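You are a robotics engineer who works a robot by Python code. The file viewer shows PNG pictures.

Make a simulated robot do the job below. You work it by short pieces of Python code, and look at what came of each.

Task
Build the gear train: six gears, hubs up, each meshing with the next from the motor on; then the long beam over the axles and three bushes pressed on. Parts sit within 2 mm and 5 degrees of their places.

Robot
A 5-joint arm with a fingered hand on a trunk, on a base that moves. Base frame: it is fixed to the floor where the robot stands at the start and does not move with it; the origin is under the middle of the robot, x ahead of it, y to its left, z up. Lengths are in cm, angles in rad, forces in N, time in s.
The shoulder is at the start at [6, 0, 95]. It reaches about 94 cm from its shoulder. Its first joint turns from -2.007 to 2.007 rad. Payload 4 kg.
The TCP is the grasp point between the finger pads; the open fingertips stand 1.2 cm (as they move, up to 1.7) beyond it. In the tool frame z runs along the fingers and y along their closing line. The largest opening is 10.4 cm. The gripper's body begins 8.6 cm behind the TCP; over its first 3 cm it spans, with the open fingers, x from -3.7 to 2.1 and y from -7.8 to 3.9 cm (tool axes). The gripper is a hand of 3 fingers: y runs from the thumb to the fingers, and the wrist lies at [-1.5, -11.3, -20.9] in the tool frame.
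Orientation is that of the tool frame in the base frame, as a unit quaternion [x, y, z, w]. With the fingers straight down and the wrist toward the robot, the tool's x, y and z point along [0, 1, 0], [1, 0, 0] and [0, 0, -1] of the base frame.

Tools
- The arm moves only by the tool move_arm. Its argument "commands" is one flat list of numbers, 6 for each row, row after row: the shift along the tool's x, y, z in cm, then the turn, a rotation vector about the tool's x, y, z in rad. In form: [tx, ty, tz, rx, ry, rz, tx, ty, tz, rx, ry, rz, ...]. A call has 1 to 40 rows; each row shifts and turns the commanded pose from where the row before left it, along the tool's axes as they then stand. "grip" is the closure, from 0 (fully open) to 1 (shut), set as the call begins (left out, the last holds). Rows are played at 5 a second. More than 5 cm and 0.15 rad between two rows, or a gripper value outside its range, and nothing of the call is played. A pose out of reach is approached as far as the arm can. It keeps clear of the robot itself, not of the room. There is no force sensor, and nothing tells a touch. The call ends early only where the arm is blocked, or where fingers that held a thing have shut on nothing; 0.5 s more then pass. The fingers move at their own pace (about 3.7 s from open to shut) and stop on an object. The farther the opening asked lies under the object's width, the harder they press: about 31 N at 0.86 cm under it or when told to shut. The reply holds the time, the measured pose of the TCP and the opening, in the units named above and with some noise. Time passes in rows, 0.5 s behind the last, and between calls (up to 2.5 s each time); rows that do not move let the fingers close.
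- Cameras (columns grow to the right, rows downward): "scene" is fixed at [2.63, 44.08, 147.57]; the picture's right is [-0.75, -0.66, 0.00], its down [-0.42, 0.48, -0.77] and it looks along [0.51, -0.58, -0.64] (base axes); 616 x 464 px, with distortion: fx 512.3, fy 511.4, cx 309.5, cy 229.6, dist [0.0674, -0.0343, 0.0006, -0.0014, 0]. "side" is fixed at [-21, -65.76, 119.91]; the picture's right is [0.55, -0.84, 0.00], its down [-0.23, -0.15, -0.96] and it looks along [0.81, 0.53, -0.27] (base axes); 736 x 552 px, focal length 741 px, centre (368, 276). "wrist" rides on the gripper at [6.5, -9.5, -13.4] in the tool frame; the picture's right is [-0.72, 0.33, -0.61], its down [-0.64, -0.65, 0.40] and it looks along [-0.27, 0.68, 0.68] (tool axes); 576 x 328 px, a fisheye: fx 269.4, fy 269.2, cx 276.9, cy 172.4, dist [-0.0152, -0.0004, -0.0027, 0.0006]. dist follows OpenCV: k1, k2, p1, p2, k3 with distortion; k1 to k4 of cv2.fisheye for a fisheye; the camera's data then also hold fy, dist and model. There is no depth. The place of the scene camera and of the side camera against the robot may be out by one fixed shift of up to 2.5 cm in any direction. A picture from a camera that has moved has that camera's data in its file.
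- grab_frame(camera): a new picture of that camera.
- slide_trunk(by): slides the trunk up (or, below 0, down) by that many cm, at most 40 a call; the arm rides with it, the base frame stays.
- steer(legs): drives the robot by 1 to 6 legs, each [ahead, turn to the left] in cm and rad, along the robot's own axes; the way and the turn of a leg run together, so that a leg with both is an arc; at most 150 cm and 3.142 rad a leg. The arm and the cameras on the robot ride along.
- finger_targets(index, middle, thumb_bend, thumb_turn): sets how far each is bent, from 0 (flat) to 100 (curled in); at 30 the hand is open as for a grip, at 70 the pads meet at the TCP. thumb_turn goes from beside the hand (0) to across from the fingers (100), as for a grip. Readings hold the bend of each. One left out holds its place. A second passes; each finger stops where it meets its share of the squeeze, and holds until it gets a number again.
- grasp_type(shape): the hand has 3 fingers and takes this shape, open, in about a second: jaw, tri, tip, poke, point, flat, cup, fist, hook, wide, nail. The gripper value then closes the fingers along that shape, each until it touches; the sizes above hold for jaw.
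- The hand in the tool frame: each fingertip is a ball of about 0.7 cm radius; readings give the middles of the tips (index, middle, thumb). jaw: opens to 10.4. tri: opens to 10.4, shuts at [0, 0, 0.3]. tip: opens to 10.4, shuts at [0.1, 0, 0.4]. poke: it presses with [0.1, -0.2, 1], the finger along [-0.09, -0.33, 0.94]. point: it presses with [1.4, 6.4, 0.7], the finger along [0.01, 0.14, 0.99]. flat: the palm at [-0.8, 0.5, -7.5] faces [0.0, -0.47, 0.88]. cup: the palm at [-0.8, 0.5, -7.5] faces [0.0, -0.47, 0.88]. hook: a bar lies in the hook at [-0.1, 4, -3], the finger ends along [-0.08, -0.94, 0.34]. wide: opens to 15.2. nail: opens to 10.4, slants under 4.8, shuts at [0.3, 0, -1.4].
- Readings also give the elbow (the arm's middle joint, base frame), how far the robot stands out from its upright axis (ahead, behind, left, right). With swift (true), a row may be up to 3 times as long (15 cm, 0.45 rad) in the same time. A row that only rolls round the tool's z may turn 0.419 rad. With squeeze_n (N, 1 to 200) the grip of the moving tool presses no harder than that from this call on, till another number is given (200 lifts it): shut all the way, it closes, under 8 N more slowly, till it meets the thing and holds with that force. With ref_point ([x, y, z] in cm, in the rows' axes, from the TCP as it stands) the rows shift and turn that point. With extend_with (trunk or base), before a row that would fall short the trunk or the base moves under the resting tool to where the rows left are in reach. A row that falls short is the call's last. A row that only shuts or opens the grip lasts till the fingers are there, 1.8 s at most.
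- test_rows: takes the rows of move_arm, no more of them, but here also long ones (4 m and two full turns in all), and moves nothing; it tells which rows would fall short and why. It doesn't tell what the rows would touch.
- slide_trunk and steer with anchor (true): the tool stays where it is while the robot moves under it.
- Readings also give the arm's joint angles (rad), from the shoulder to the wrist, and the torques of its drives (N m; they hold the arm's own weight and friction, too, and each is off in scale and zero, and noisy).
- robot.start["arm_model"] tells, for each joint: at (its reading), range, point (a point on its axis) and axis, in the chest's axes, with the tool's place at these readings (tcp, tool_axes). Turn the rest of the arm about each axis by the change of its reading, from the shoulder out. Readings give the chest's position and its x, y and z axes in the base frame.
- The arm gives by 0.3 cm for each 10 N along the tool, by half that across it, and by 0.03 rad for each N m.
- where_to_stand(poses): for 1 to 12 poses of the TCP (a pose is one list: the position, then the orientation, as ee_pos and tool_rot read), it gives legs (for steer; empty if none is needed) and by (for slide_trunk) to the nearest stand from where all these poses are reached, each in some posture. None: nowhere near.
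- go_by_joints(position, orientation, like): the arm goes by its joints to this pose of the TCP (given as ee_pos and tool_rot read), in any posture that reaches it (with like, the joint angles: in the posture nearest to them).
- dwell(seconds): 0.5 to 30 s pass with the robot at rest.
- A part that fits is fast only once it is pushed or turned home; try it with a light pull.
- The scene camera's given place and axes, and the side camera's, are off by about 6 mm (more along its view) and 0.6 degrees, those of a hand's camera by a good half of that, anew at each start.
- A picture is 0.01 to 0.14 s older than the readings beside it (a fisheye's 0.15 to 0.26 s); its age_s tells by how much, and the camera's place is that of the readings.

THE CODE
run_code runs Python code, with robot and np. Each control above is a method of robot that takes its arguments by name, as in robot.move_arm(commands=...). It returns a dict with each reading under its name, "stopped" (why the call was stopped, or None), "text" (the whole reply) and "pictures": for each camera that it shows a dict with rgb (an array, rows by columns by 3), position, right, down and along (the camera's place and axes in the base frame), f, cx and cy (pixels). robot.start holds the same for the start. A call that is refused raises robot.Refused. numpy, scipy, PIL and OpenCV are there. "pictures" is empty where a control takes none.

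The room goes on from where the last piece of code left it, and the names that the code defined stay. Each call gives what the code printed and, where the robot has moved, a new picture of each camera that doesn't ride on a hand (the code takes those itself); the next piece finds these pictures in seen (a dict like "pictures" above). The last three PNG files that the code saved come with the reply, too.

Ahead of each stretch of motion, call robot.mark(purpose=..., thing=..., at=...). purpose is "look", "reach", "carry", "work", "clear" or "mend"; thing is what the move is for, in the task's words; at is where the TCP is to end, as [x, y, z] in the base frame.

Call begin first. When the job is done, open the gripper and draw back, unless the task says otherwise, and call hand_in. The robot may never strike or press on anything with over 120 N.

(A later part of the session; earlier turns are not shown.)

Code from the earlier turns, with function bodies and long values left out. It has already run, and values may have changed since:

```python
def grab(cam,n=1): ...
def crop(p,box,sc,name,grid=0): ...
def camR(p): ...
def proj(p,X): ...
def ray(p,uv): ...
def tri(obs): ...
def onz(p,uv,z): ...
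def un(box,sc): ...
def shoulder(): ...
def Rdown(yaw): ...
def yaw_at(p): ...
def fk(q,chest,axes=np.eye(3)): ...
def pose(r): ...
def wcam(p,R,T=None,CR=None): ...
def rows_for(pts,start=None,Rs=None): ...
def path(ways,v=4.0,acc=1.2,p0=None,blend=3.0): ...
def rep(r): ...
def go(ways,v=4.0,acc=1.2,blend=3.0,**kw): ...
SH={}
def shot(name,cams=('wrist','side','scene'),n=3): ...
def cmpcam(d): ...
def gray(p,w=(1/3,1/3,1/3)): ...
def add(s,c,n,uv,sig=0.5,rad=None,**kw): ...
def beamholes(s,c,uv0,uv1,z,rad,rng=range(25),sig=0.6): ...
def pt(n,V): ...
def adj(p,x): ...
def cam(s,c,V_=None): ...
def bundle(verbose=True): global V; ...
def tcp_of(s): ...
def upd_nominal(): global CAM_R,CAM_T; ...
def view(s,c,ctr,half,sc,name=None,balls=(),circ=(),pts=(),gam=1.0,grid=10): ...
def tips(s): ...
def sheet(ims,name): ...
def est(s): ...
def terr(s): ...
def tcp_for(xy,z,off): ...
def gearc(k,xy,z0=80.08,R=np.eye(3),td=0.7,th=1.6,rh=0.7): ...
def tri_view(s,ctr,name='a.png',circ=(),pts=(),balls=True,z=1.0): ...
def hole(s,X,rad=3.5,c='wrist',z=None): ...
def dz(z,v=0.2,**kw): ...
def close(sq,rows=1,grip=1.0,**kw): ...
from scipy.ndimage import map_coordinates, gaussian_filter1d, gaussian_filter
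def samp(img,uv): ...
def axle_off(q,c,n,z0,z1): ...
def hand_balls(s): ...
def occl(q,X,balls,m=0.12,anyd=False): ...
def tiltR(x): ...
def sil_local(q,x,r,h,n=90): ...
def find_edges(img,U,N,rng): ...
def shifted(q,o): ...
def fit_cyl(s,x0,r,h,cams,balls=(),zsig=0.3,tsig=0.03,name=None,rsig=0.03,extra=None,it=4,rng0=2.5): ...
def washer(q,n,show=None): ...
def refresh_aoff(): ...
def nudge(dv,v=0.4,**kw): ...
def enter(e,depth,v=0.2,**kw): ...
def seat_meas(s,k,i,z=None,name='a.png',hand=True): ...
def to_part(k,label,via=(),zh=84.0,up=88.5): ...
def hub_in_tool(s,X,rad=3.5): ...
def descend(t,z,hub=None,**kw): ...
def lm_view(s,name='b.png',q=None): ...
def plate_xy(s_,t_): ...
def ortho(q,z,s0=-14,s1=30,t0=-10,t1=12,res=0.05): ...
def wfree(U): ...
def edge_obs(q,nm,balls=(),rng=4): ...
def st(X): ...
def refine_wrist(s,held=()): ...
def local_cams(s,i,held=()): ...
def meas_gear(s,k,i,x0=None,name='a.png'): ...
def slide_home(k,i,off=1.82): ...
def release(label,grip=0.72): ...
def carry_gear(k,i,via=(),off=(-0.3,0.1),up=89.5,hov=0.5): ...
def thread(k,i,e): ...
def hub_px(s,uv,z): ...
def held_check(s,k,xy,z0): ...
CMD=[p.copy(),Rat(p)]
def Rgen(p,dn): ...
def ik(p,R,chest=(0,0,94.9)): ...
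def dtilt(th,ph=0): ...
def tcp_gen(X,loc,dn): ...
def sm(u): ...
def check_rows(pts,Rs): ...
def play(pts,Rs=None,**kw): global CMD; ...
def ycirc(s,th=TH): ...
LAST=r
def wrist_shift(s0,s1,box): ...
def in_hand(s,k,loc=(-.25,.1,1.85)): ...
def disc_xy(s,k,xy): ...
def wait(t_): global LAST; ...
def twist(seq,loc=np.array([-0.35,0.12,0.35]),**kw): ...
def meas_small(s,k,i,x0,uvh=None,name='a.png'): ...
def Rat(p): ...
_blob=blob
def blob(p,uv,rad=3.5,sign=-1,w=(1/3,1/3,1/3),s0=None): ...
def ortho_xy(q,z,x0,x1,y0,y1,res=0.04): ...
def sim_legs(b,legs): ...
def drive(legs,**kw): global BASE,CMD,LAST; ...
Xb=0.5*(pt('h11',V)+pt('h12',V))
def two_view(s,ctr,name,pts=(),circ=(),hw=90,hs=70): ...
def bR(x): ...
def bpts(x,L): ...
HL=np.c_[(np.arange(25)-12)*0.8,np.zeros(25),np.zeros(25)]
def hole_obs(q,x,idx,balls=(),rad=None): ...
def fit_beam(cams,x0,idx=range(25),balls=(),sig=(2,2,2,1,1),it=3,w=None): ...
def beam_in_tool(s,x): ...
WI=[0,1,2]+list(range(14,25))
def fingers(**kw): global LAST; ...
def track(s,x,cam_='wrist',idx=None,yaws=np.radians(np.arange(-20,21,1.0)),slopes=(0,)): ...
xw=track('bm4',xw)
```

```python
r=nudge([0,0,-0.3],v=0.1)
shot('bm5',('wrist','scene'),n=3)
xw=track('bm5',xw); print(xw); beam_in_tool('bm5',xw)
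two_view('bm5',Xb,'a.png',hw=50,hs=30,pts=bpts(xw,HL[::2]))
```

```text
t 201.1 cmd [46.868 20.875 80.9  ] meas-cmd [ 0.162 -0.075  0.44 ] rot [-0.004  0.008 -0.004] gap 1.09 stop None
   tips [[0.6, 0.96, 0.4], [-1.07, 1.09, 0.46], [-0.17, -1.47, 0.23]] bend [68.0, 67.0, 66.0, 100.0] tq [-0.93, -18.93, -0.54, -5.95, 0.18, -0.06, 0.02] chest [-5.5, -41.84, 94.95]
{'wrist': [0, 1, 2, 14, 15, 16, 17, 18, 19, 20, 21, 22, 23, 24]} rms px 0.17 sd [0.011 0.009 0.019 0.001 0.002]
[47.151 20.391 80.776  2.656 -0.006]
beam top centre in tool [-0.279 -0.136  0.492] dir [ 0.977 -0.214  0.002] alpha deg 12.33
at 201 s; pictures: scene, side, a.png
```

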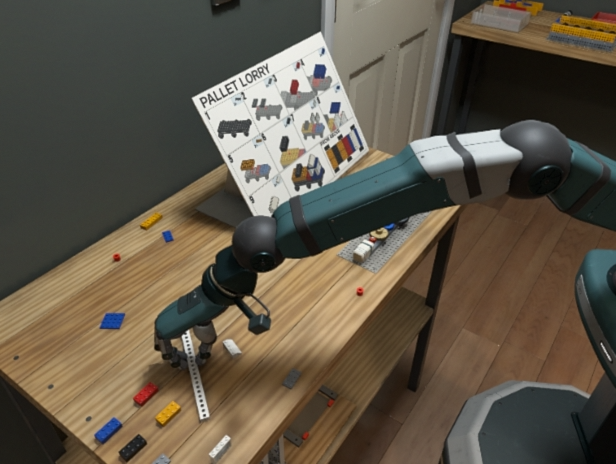

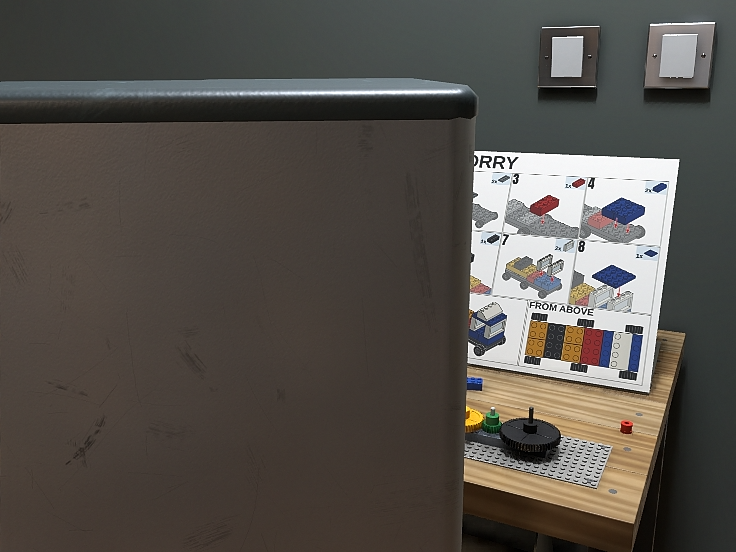

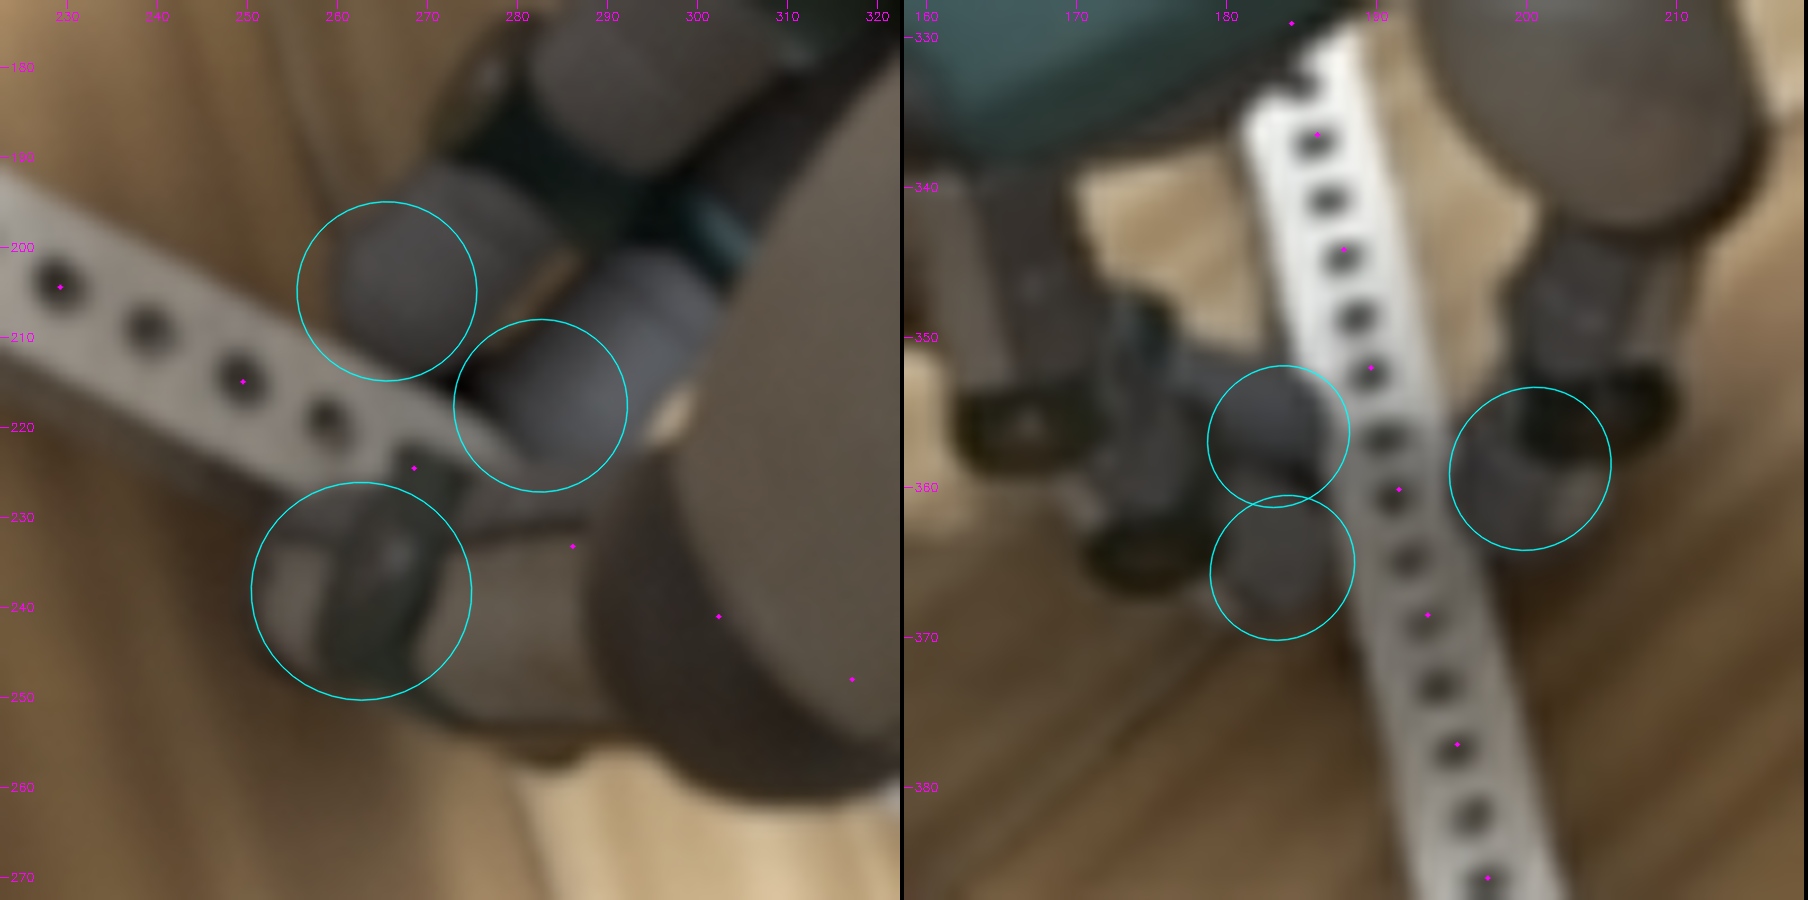

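```python
r=nudge([0,0,-0.3],v=0.12)
shot('bm6',('wrist','scene'),n=3)
xw=track('bm6',xw); beam_in_tool('bm6',xw)
r=play([CMD[0].copy()]*3,squeeze_n=10)
shot('bm7',('wrist','scene'),n=3)
xw=track('bm7',xw); print(xw); beam_in_tool('bm7',xw)
two_view('bm7',Xb,'a.png',hw=50,hs=30,pts=bpts(xw,HL[::2]))
```

```text
t 202.0 cmd [46.868 20.875 80.6  ] meas-cmd [ 0.182 -0.105  0.74 ] rot [-0.001  0.003 -0.006] gap 1.09 stop None
   tips [[0.6, 0.96, 0.4], [-1.12, 1.23, 0.52], [0.0, -1.53, 0.35]] bend [68.0, 66.0, 66.0, 100.0] tq [-0.03, -14.61, -0.53, -3.89, 0.2, 0.46, -0.06] chest [-5.49, -41.92, 94.98]
{'wrist': [0, 1, 2, 14, 15, 16, 17, 18, 19, 20, 21, 22, 23, 24]} rms px 0.157 sd [0.011 0.009 0.019 0.001 0.002]
beam top centre in tool [-0.25  -0.126  0.484] dir [ 0.977 -0.213  0.002] alpha deg 12.3
t 203.1 cmd [46.868 20.875 80.6  ] meas-cmd [ 0.382 -0.035  0.8  ] rot [-0.003  0.004 -0.004] gap 1.09 stop None
   tips [[0.6, 0.96, 0.4], [-1.03, 0.75, 0.33], [0.0, -1.53, 0.35]] bend [68.0, 70.0, 67.0, 100.0] tq [-1.68, -15.02, -0.36, -4.15, 0.19, 0.34, 0.0] chest [-5.47, -41.92, 94.97]
{'wrist': [0, 1, 2, 14, 15, 16, 17, 18, 19, 20, 21, 22, 23, 24]} rms px 0.113 sd [0.01  0.009 0.016 0.002 0.002]
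[47.124 20.373 80.789  2.415 -0.005]
beam top centre in tool [-0.236 -0.187  0.48 ] dir [1.    0.025 0.009] alpha deg -1.46
at 203 s; pictures: scene, side, a.png
```

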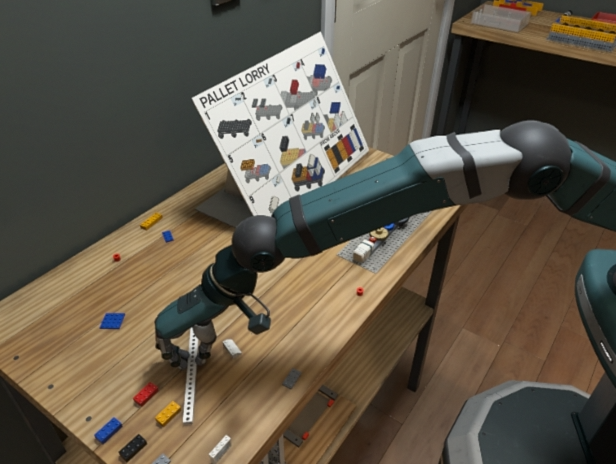

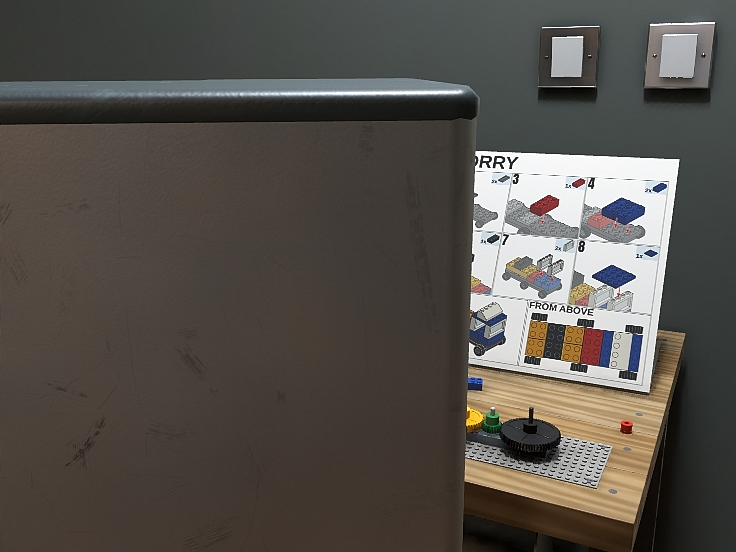

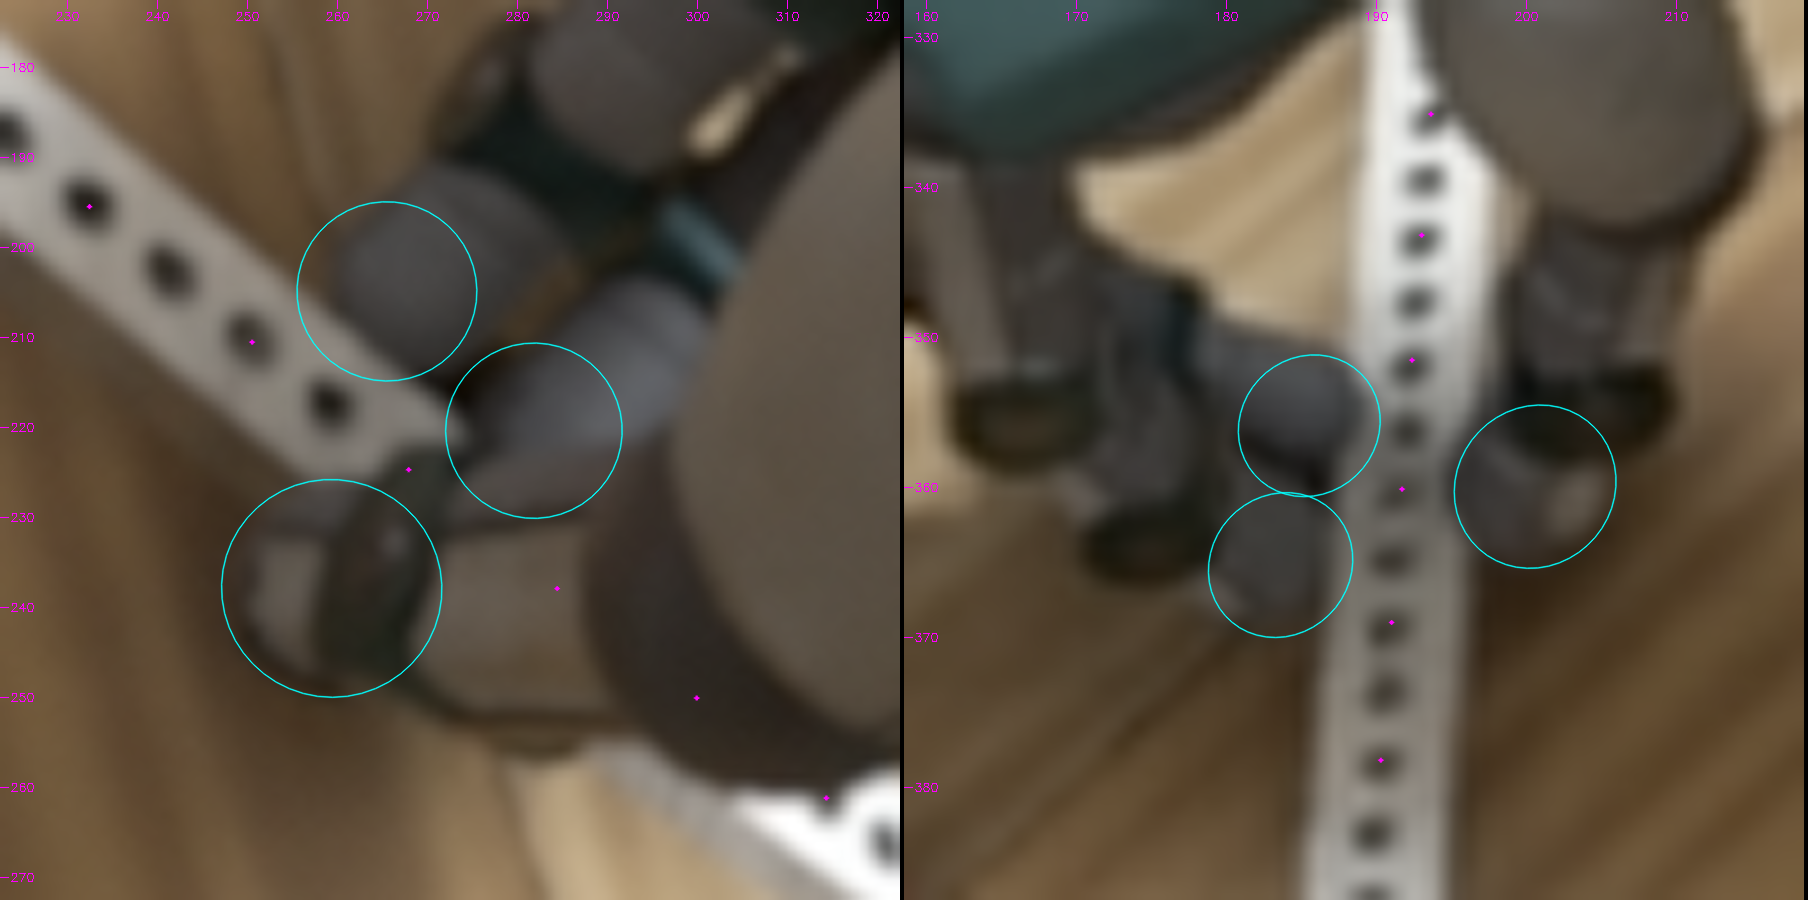

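```python
robot.mark(purpose='carry',thing='long beam',at=[44.2,-31.6,84.4])
p=CMD[0].copy(); r=play([p+[0,0,z] for z in(0.25,0.5,0.7,0.9,1.1,1.25,1.25)])
shot('bm8',('wrist','scene'),n=3)
xw=track('bm8',xw+[0,0,.5,0,0],slopes=(-.06,-.03,0,.03,.06),yaws=np.radians(np.arange(-10,11,1.))); print(xw); beam_in_tool('bm8',xw)
two_view('bm8',Xb,'a.png',hw=50,hs=30,pts=bpts(xw,HL[::2]))
two_view('bm8',Xb,'b.png',hw=140,hs=70,pts=bpts(xw,HL[::2]))
```

```text
t 204.6 cmd [46.868 20.875 81.85 ] meas-cmd [0.272 0.025 0.12 ] rot [-0.003  0.004 -0.006] gap 1.15 stop None
   tips [[0.58, 1.18, 0.47], [-1.15, 1.06, 0.43], [-0.14, -1.49, 0.41]] bend [66.0, 68.0, 67.0, 100.0] tq [-1.04, -22.47, -0.49, -8.32, 0.2, -0.54, 0.02] chest [-5.42, -41.76, 94.96]
{'wrist': [0, 1, 2, 14, 15, 16, 17, 18, 19, 20, 21, 22, 23, 24]} rms px 0.104 sd [0.009 0.009 0.016 0.002 0.002]
[47.212 20.393 81.398  2.377 -0.043]
beam top centre in tool [-0.371 -0.163  0.491] dir [0.997 0.062 0.049] alpha deg -3.56
at 205 s; pictures: scene, side, a.png, b.png
```

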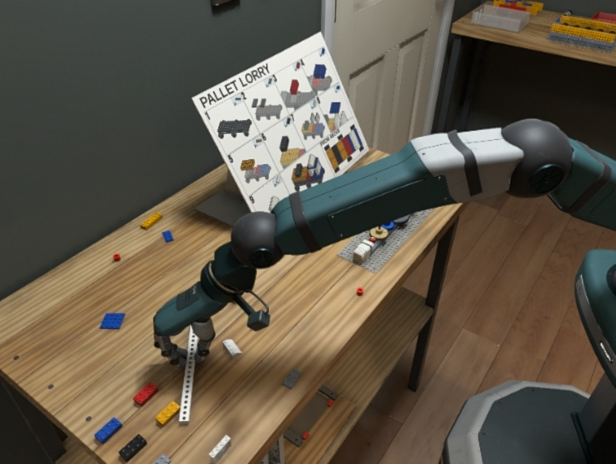

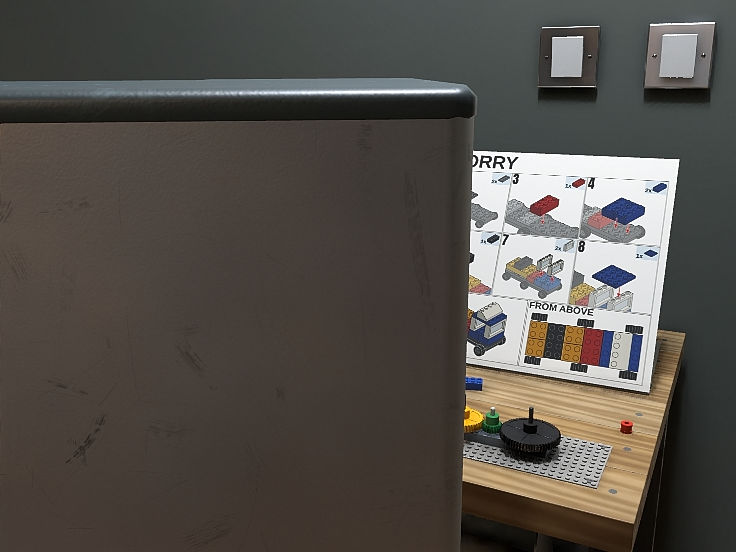

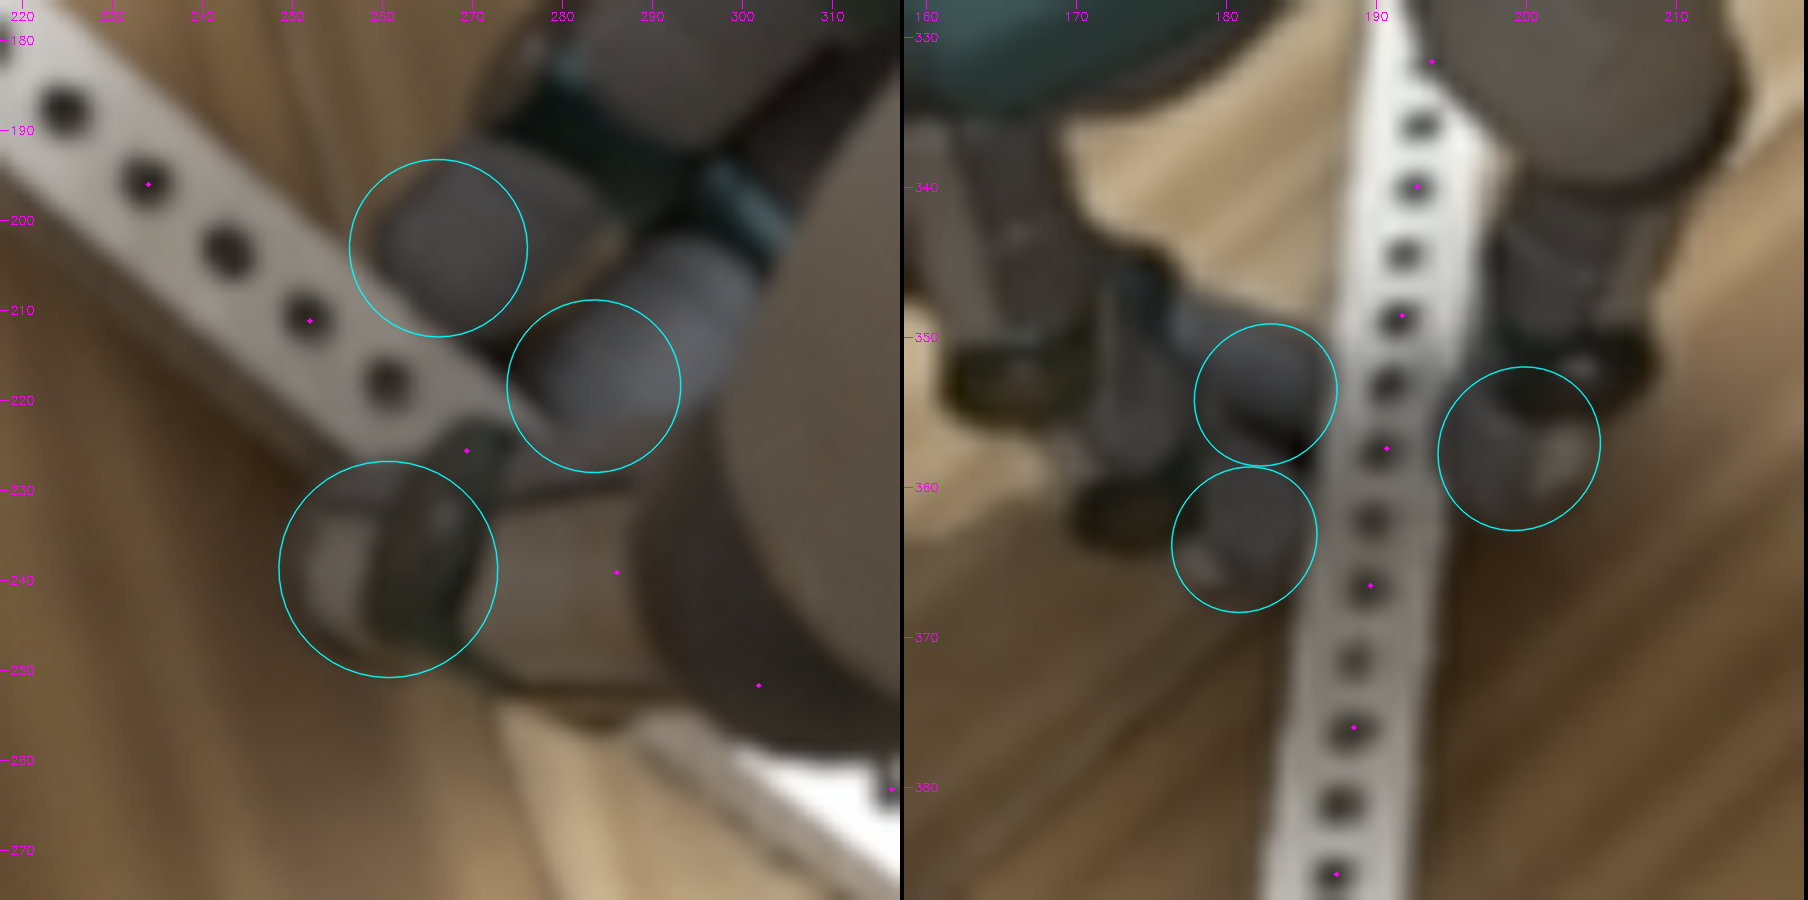

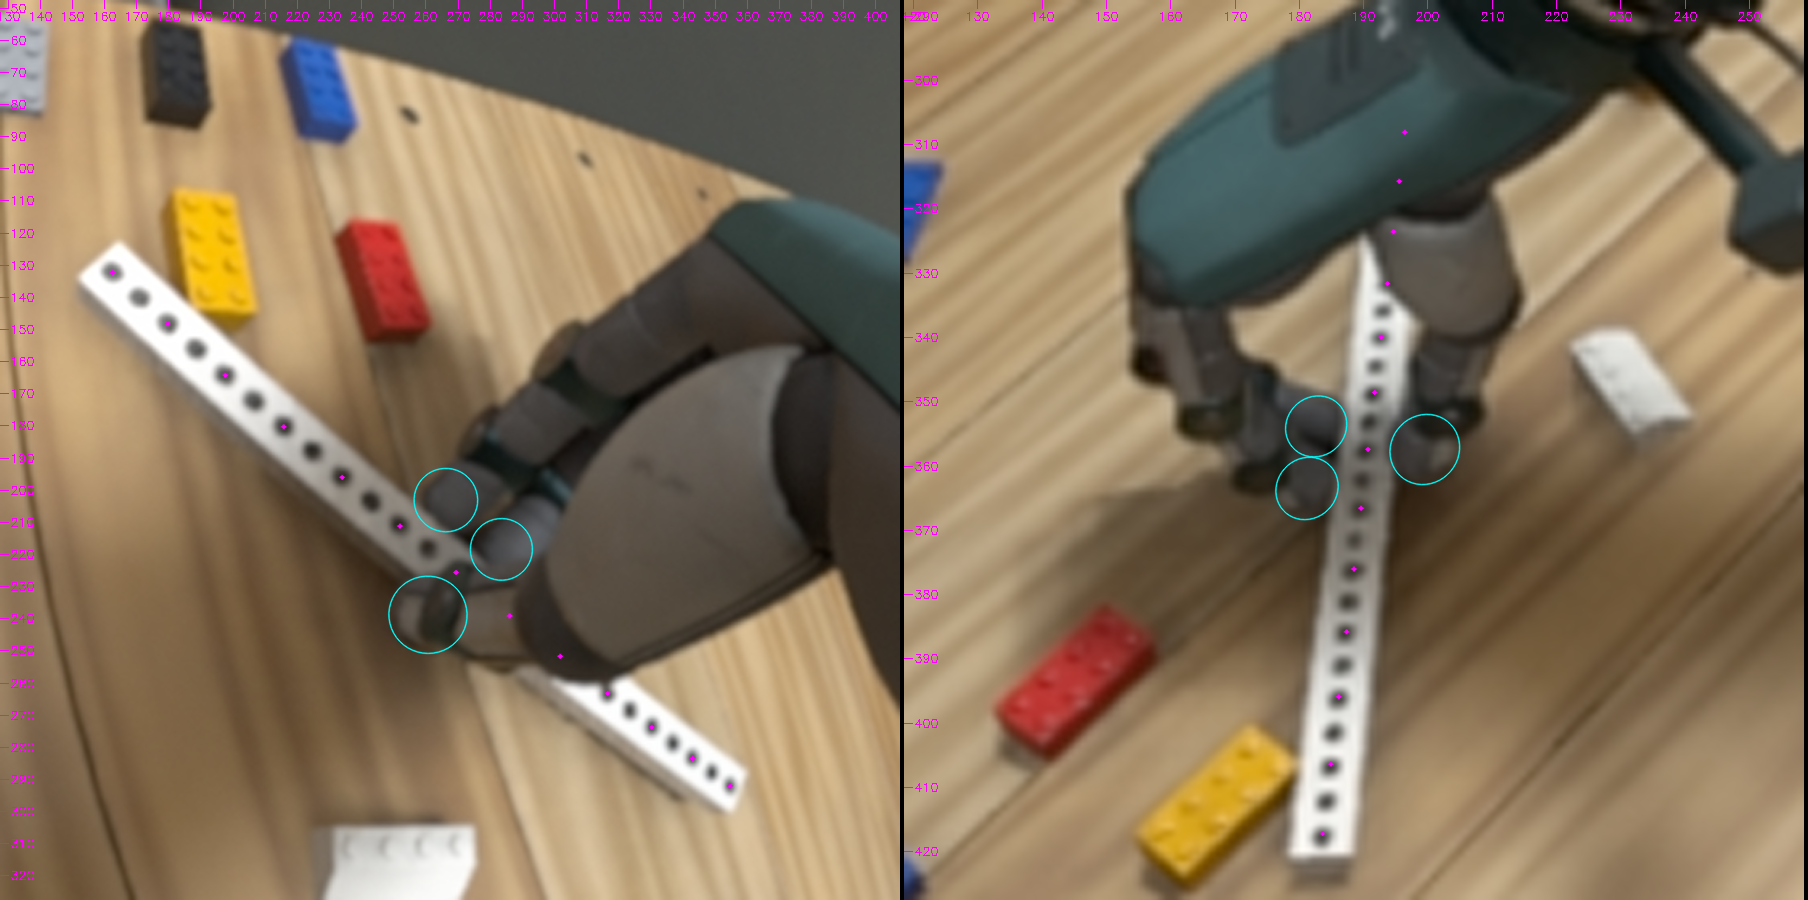

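```python
p=CMD[0].copy(); ey=CMD[1][:,1]*[1,1,0]
r=play([p-ey*a+[0,0,z] for a,z in((.15,.15),(.4,.4),(.8,.8),(1.2,1.1),(1.4,1.25),(1.4,1.25))])
def pred(s0,x,s1):
    p0,R0=tcp_of(s0); p1,R1=tcp_of(s1); d=R1@R0.T@bR(x)[:,0]; return np.r_[p1+R1@R0.T@(x[:3]-p0),np.arctan2(d[1],d[0]),np.arcsin(d[2])]
shot('bm9',('wrist','scene'),n=3); WI=list(range(0,6))+list(range(13,25))
xw=track('bm9',pred('bm8',xw,'bm9'),slopes=(-.09,-.06,-.03,0,.03,.06),yaws=np.radians(np.arange(-6,7,1.))); print(xw); beam_in_tool('bm9',xw)
two_view('bm9',Xb,'b.png',hw=140,hs=70,pts=bpts(xw,HL[::2]))
a,b=SH['bm1']['scene']['rgb'],SH['bm9']['scene']['rgb']
sheet([crop(i,(125,375,195,435),8,None) for i in(a,b,128+2*(b-a))],'a.png')
```

```text
t 205.9 cmd [45.97  19.802 83.1  ] meas-cmd [ 0.24  -0.042  0.2  ] rot [-0.001  0.005 -0.004] gap 1.05 stop None
   tips [[0.59, 1.08, 0.37], [-1.16, 0.93, 0.47], [0.02, -1.26, 0.32]] bend [66.0, 68.0, 67.0, 100.0] tq [-1.13, -21.61, -0.52, -8.37, 0.23, -0.53, 0.03] chest [-5.42, -41.76, 94.96]
Traceback (most recent call last):
  File "code95", line 12, in track
    return fit_beam({cam_:q},best[1],idx)
  File "code90", line 15, in fit_beam
    O={c:hole_obs(q,x,idx[c] if isinstance(idx,dict) else idx,balls) for c,q in cams.items()}
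         ~~~~~~~~^^^^^^^^^^^^^^^^^^^^^^^^^^^^^^^^^^^^^^^^^^^^^^^^^^^
  File "code90", line 9, in hole_obs
    sp=np.linalg.norm(U[i]-U[i-1 if i else 1]); b=_blob(q,U[i],rad or 0.45*sp,-1,(1/3,1/3,1/3),None)
                                                  ~~~~~^^^^^^^^^^^^^^^^^^^^^^^^^^^^^^^^^^^^^^^^^^^^^
  File "code9", line 6, in blob
    ys,xs=np.mgrid[max(0,int(v-rad-1)):min(g.shape[0],int(v+rad+2)),max(0,int(u-rad-1)):min(g.shape[1],int(u+rad+2))]
          ~~~~~~~~^^^^^^^^^^^^^^^^^^^^^^^^^^^^^^^^^^^^^^^^^^^^^^^^^^^^^^^^^^^^^^^^^^^^^^^^^^^^^^^^^^^^^^^^^^^^^^^^^^^
ValueError: negative dimensions are not allowed
at 206 s; pictures: scene, side
```

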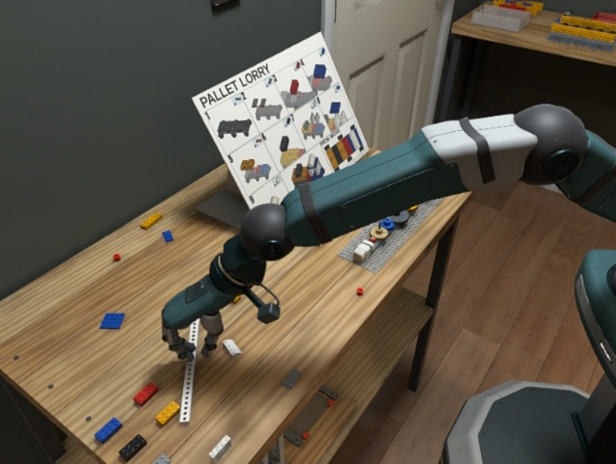

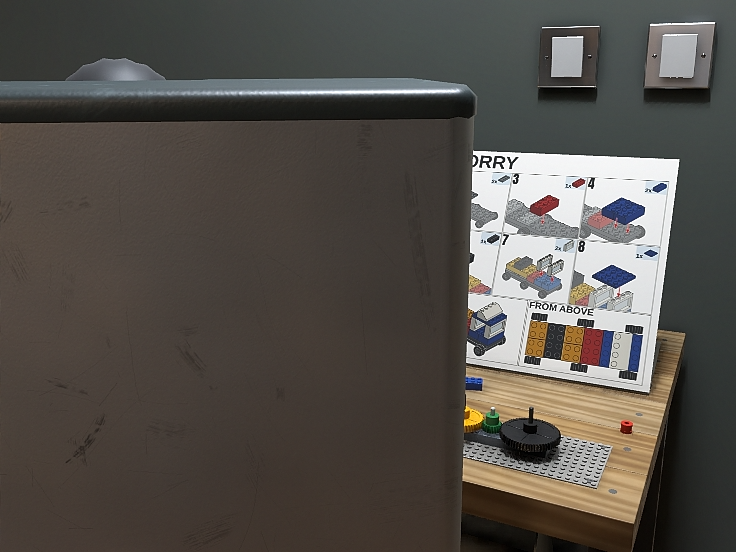

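```python
two_view('bm9',Xb,'b.png',hw=140,hs=70)
shot('bm10',('wrist','scene'),n=2)
two_view('bm10',Xb,'c.png',hw=140,hs=70)
a,b=SH['bm1']['scene']['rgb'],SH['bm10']['scene']['rgb']
sheet([crop(i,(125,375,195,435),8,None) for i in(a,b,128+2*(b-a))],'a.png')
```

```text
at 206 s; pictures: b.png, c.png, a.png
```

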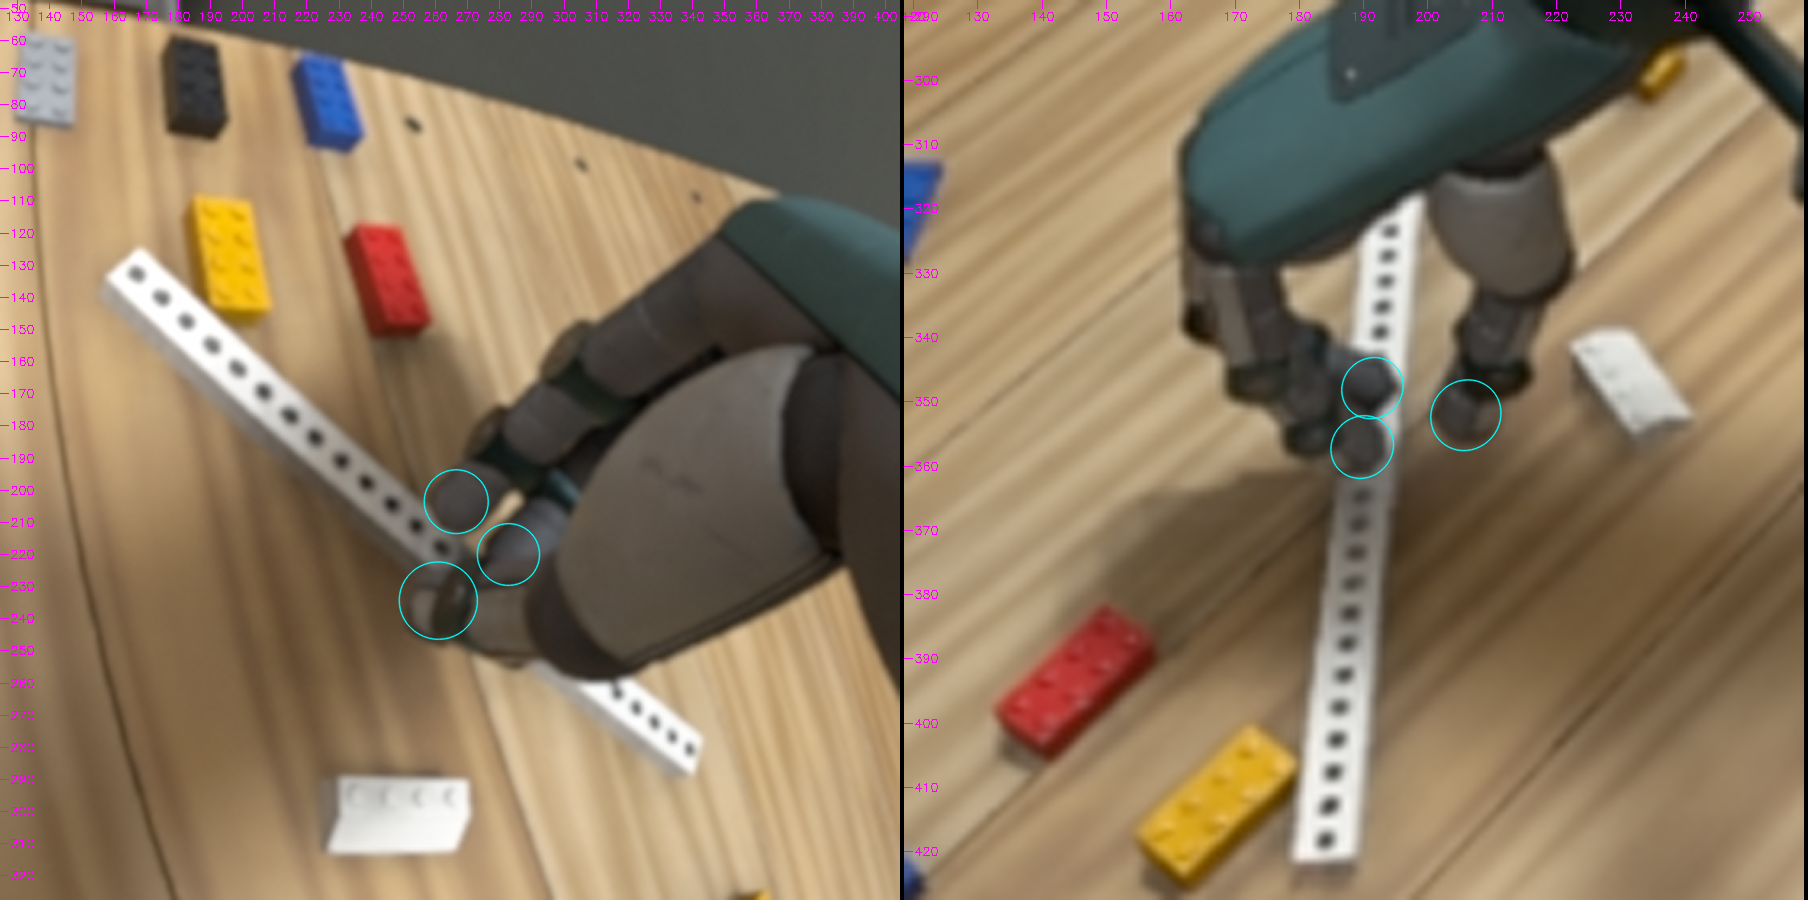

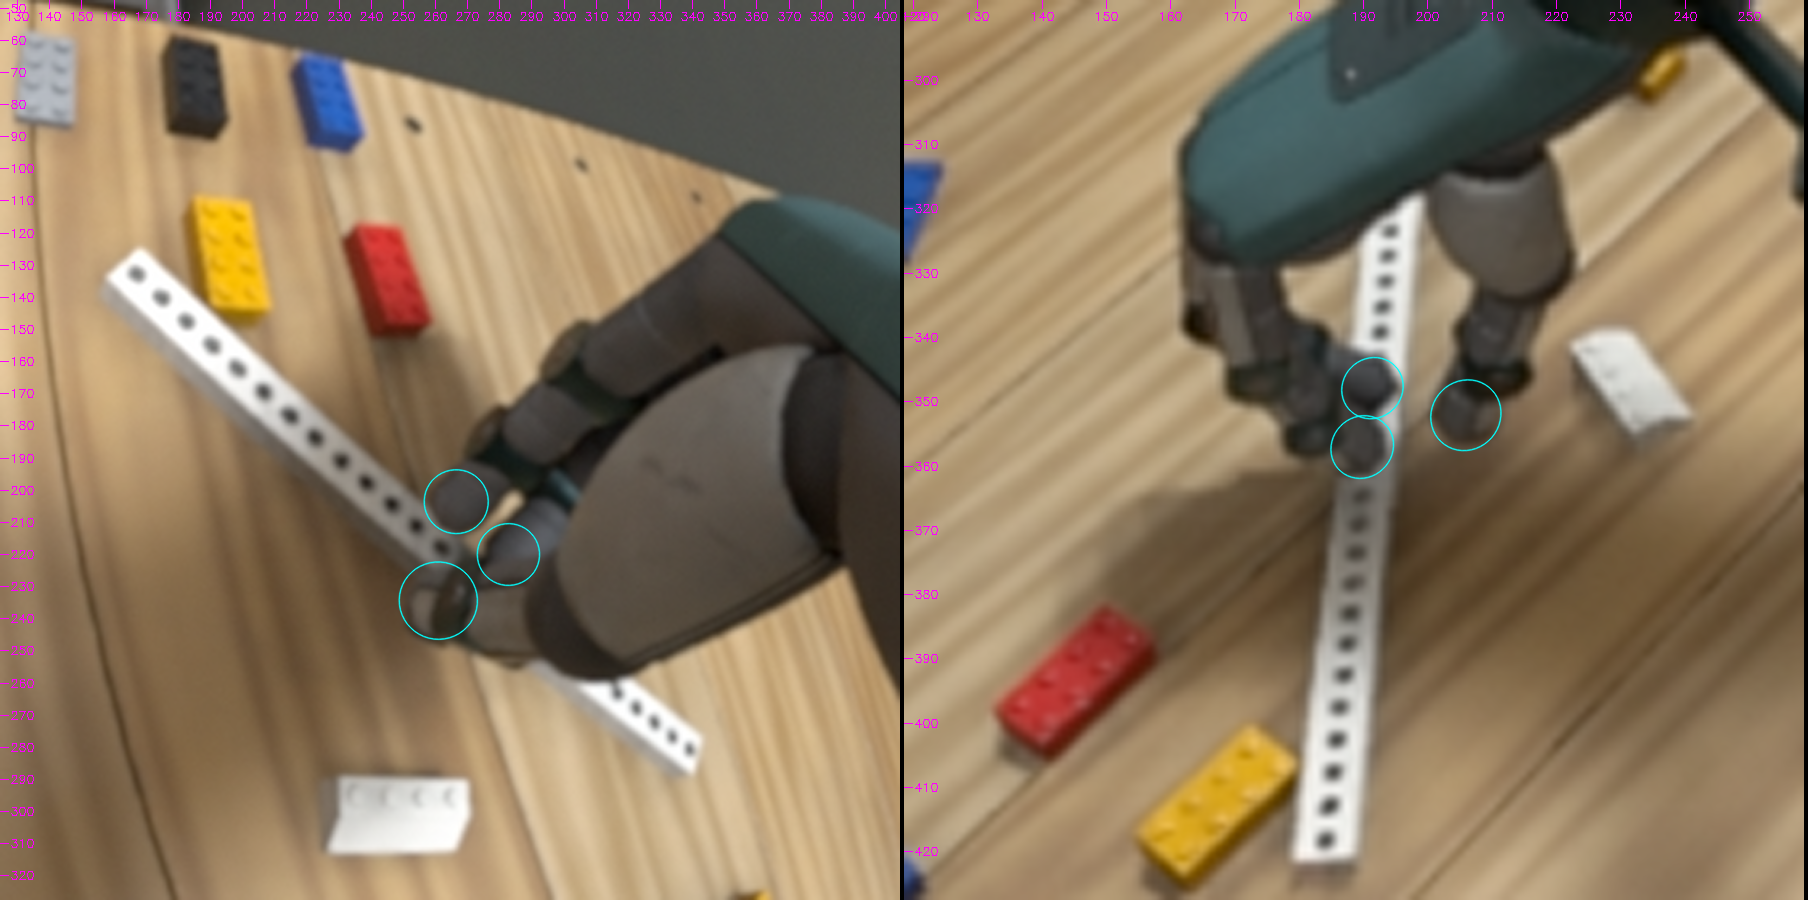

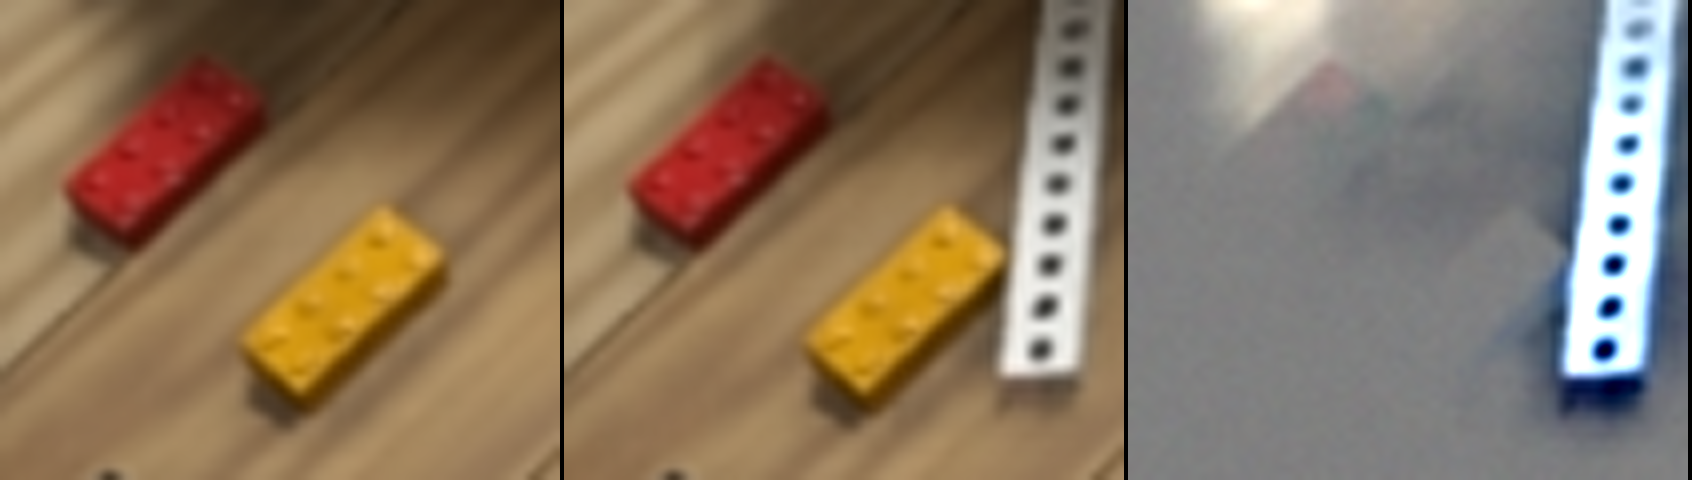

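```python
def hole_obs(q,x,idx,balls=(),rad=None):
    X=bpts(x,HL); U=proj(q,X); out=[]; H,W=q['rgb'].shape[:2]; oc=occl(q,X,balls,0.3) if len(balls) else np.zeros(25,bool)
    for i in idx:
        if oc[i] or not(6<U[i,0]<W-7 and 6<U[i,1]<H-7): continue
        sp=np.linalg.norm(U[i]-U[i-1 if i else 1])
        try: b=_blob(q,U[i],rad or 0.45*sp,-1,(1/3,1/3,1/3),None)
        except Exception: continue
        if np.linalg.norm(b-U[i])<0.55*sp: out.append((i,b))
    return out
xs=track('bm10',np.r_[xw[:2],80.816,xw[3],0],'scene',list(range(14,25)),yaws=np.radians(np.arange(-4,5,1.)))
xs=fit_beam(dict(scene=cam('bm10','scene')),np.r_[xw[:2],80.816,xs[3],0],[4,5,6,7]+list(range(14,25)),sig=(2,2,.001,1,.0001)); print(xs)
DN=np.array([0,0,1.])
g=tcp_for(xs,84.3,np.array([0.15,0.1]))
robot.mark(purpose='mend',thing='long beam',at=[g[0],g[1],79.4])
r=go([g],1.0,0.5)
def shape(n):
    global LAST
    LAST=robot.grasp_type(shape=n); rep(LAST); return LAST
r=shape('nail')
pts=path([g-[0,0,1.3]],0.15,0.15)
r=play(pts,grip=0.76,squeeze_n=5)
shot('n0',('wrist','scene'),n=3)
two_view('n0',xs[:3]+[0,0,2],'a.png',hw=90,hs=50)
```

```text
{'scene': [14, 15, 16, 17, 18, 19, 20, 21, 22, 23, 24]} rms px 0.065 sd [1.032 0.553 1.473 0.008 0.039]
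{'scene': [4, 5, 6, 7, 14, 15, 16, 17, 18, 19, 20, 21, 22, 23, 24]} rms px 0.077 sd [0.01  0.008 0.001 0.001 0.   ]
[47.259 20.519 80.816  2.395  0.   ]
t 207.2 cmd [47.308 20.346 84.3  ] meas-cmd [ 0.182 -0.006  0.22 ] rot [-0.004  0.001 -0.005] gap 1.05 stop None
   tips [[0.59, 1.08, 0.37], [-1.16, 0.93, 0.47], [0.02, -1.26, 0.32]] bend [66.0, 68.0, 67.0, 100.0] tq [-0.78, -21.76, -0.47, -8.24, 0.16, -0.49, -0.01] chest [-5.42, -41.76, 94.96]
t 208.1 cmd [47.308 20.346 84.3  ] meas-cmd [ 0.182 -0.006  0.2  ] rot [-0.004  0.001 -0.005] gap 9.72 stop None
   tips [[0.01, 5.74, 0.27], [-0.93, -0.39, -4.68], [-0.01, -5.79, 0.18]] bend [31.0, 93.0, 35.0, 98.0] tq [-0.97, -22.6, -0.45, -8.1, 0.17, -0.53, 0.04] chest [-5.42, -41.76, 94.96]
t 211.8 cmd [47.308 20.346 83.   ] meas-cmd [0.192 0.004 0.11 ] rot [-0.004  0.001 -0.005] gap 2.49 stop None
   tips [[0.23, 1.99, -1.43], [-0.93, -0.39, -4.68], [0.25, -1.92, -1.49]] bend [71.0, 93.0, 50.0, 100.0] tq [-1.49, -22.92, -0.48, -8.04, 0.17, -0.58, 0.06] chest [-5.41, -41.76, 94.96]
at 212 s; pictures: scene, side, a.png
```

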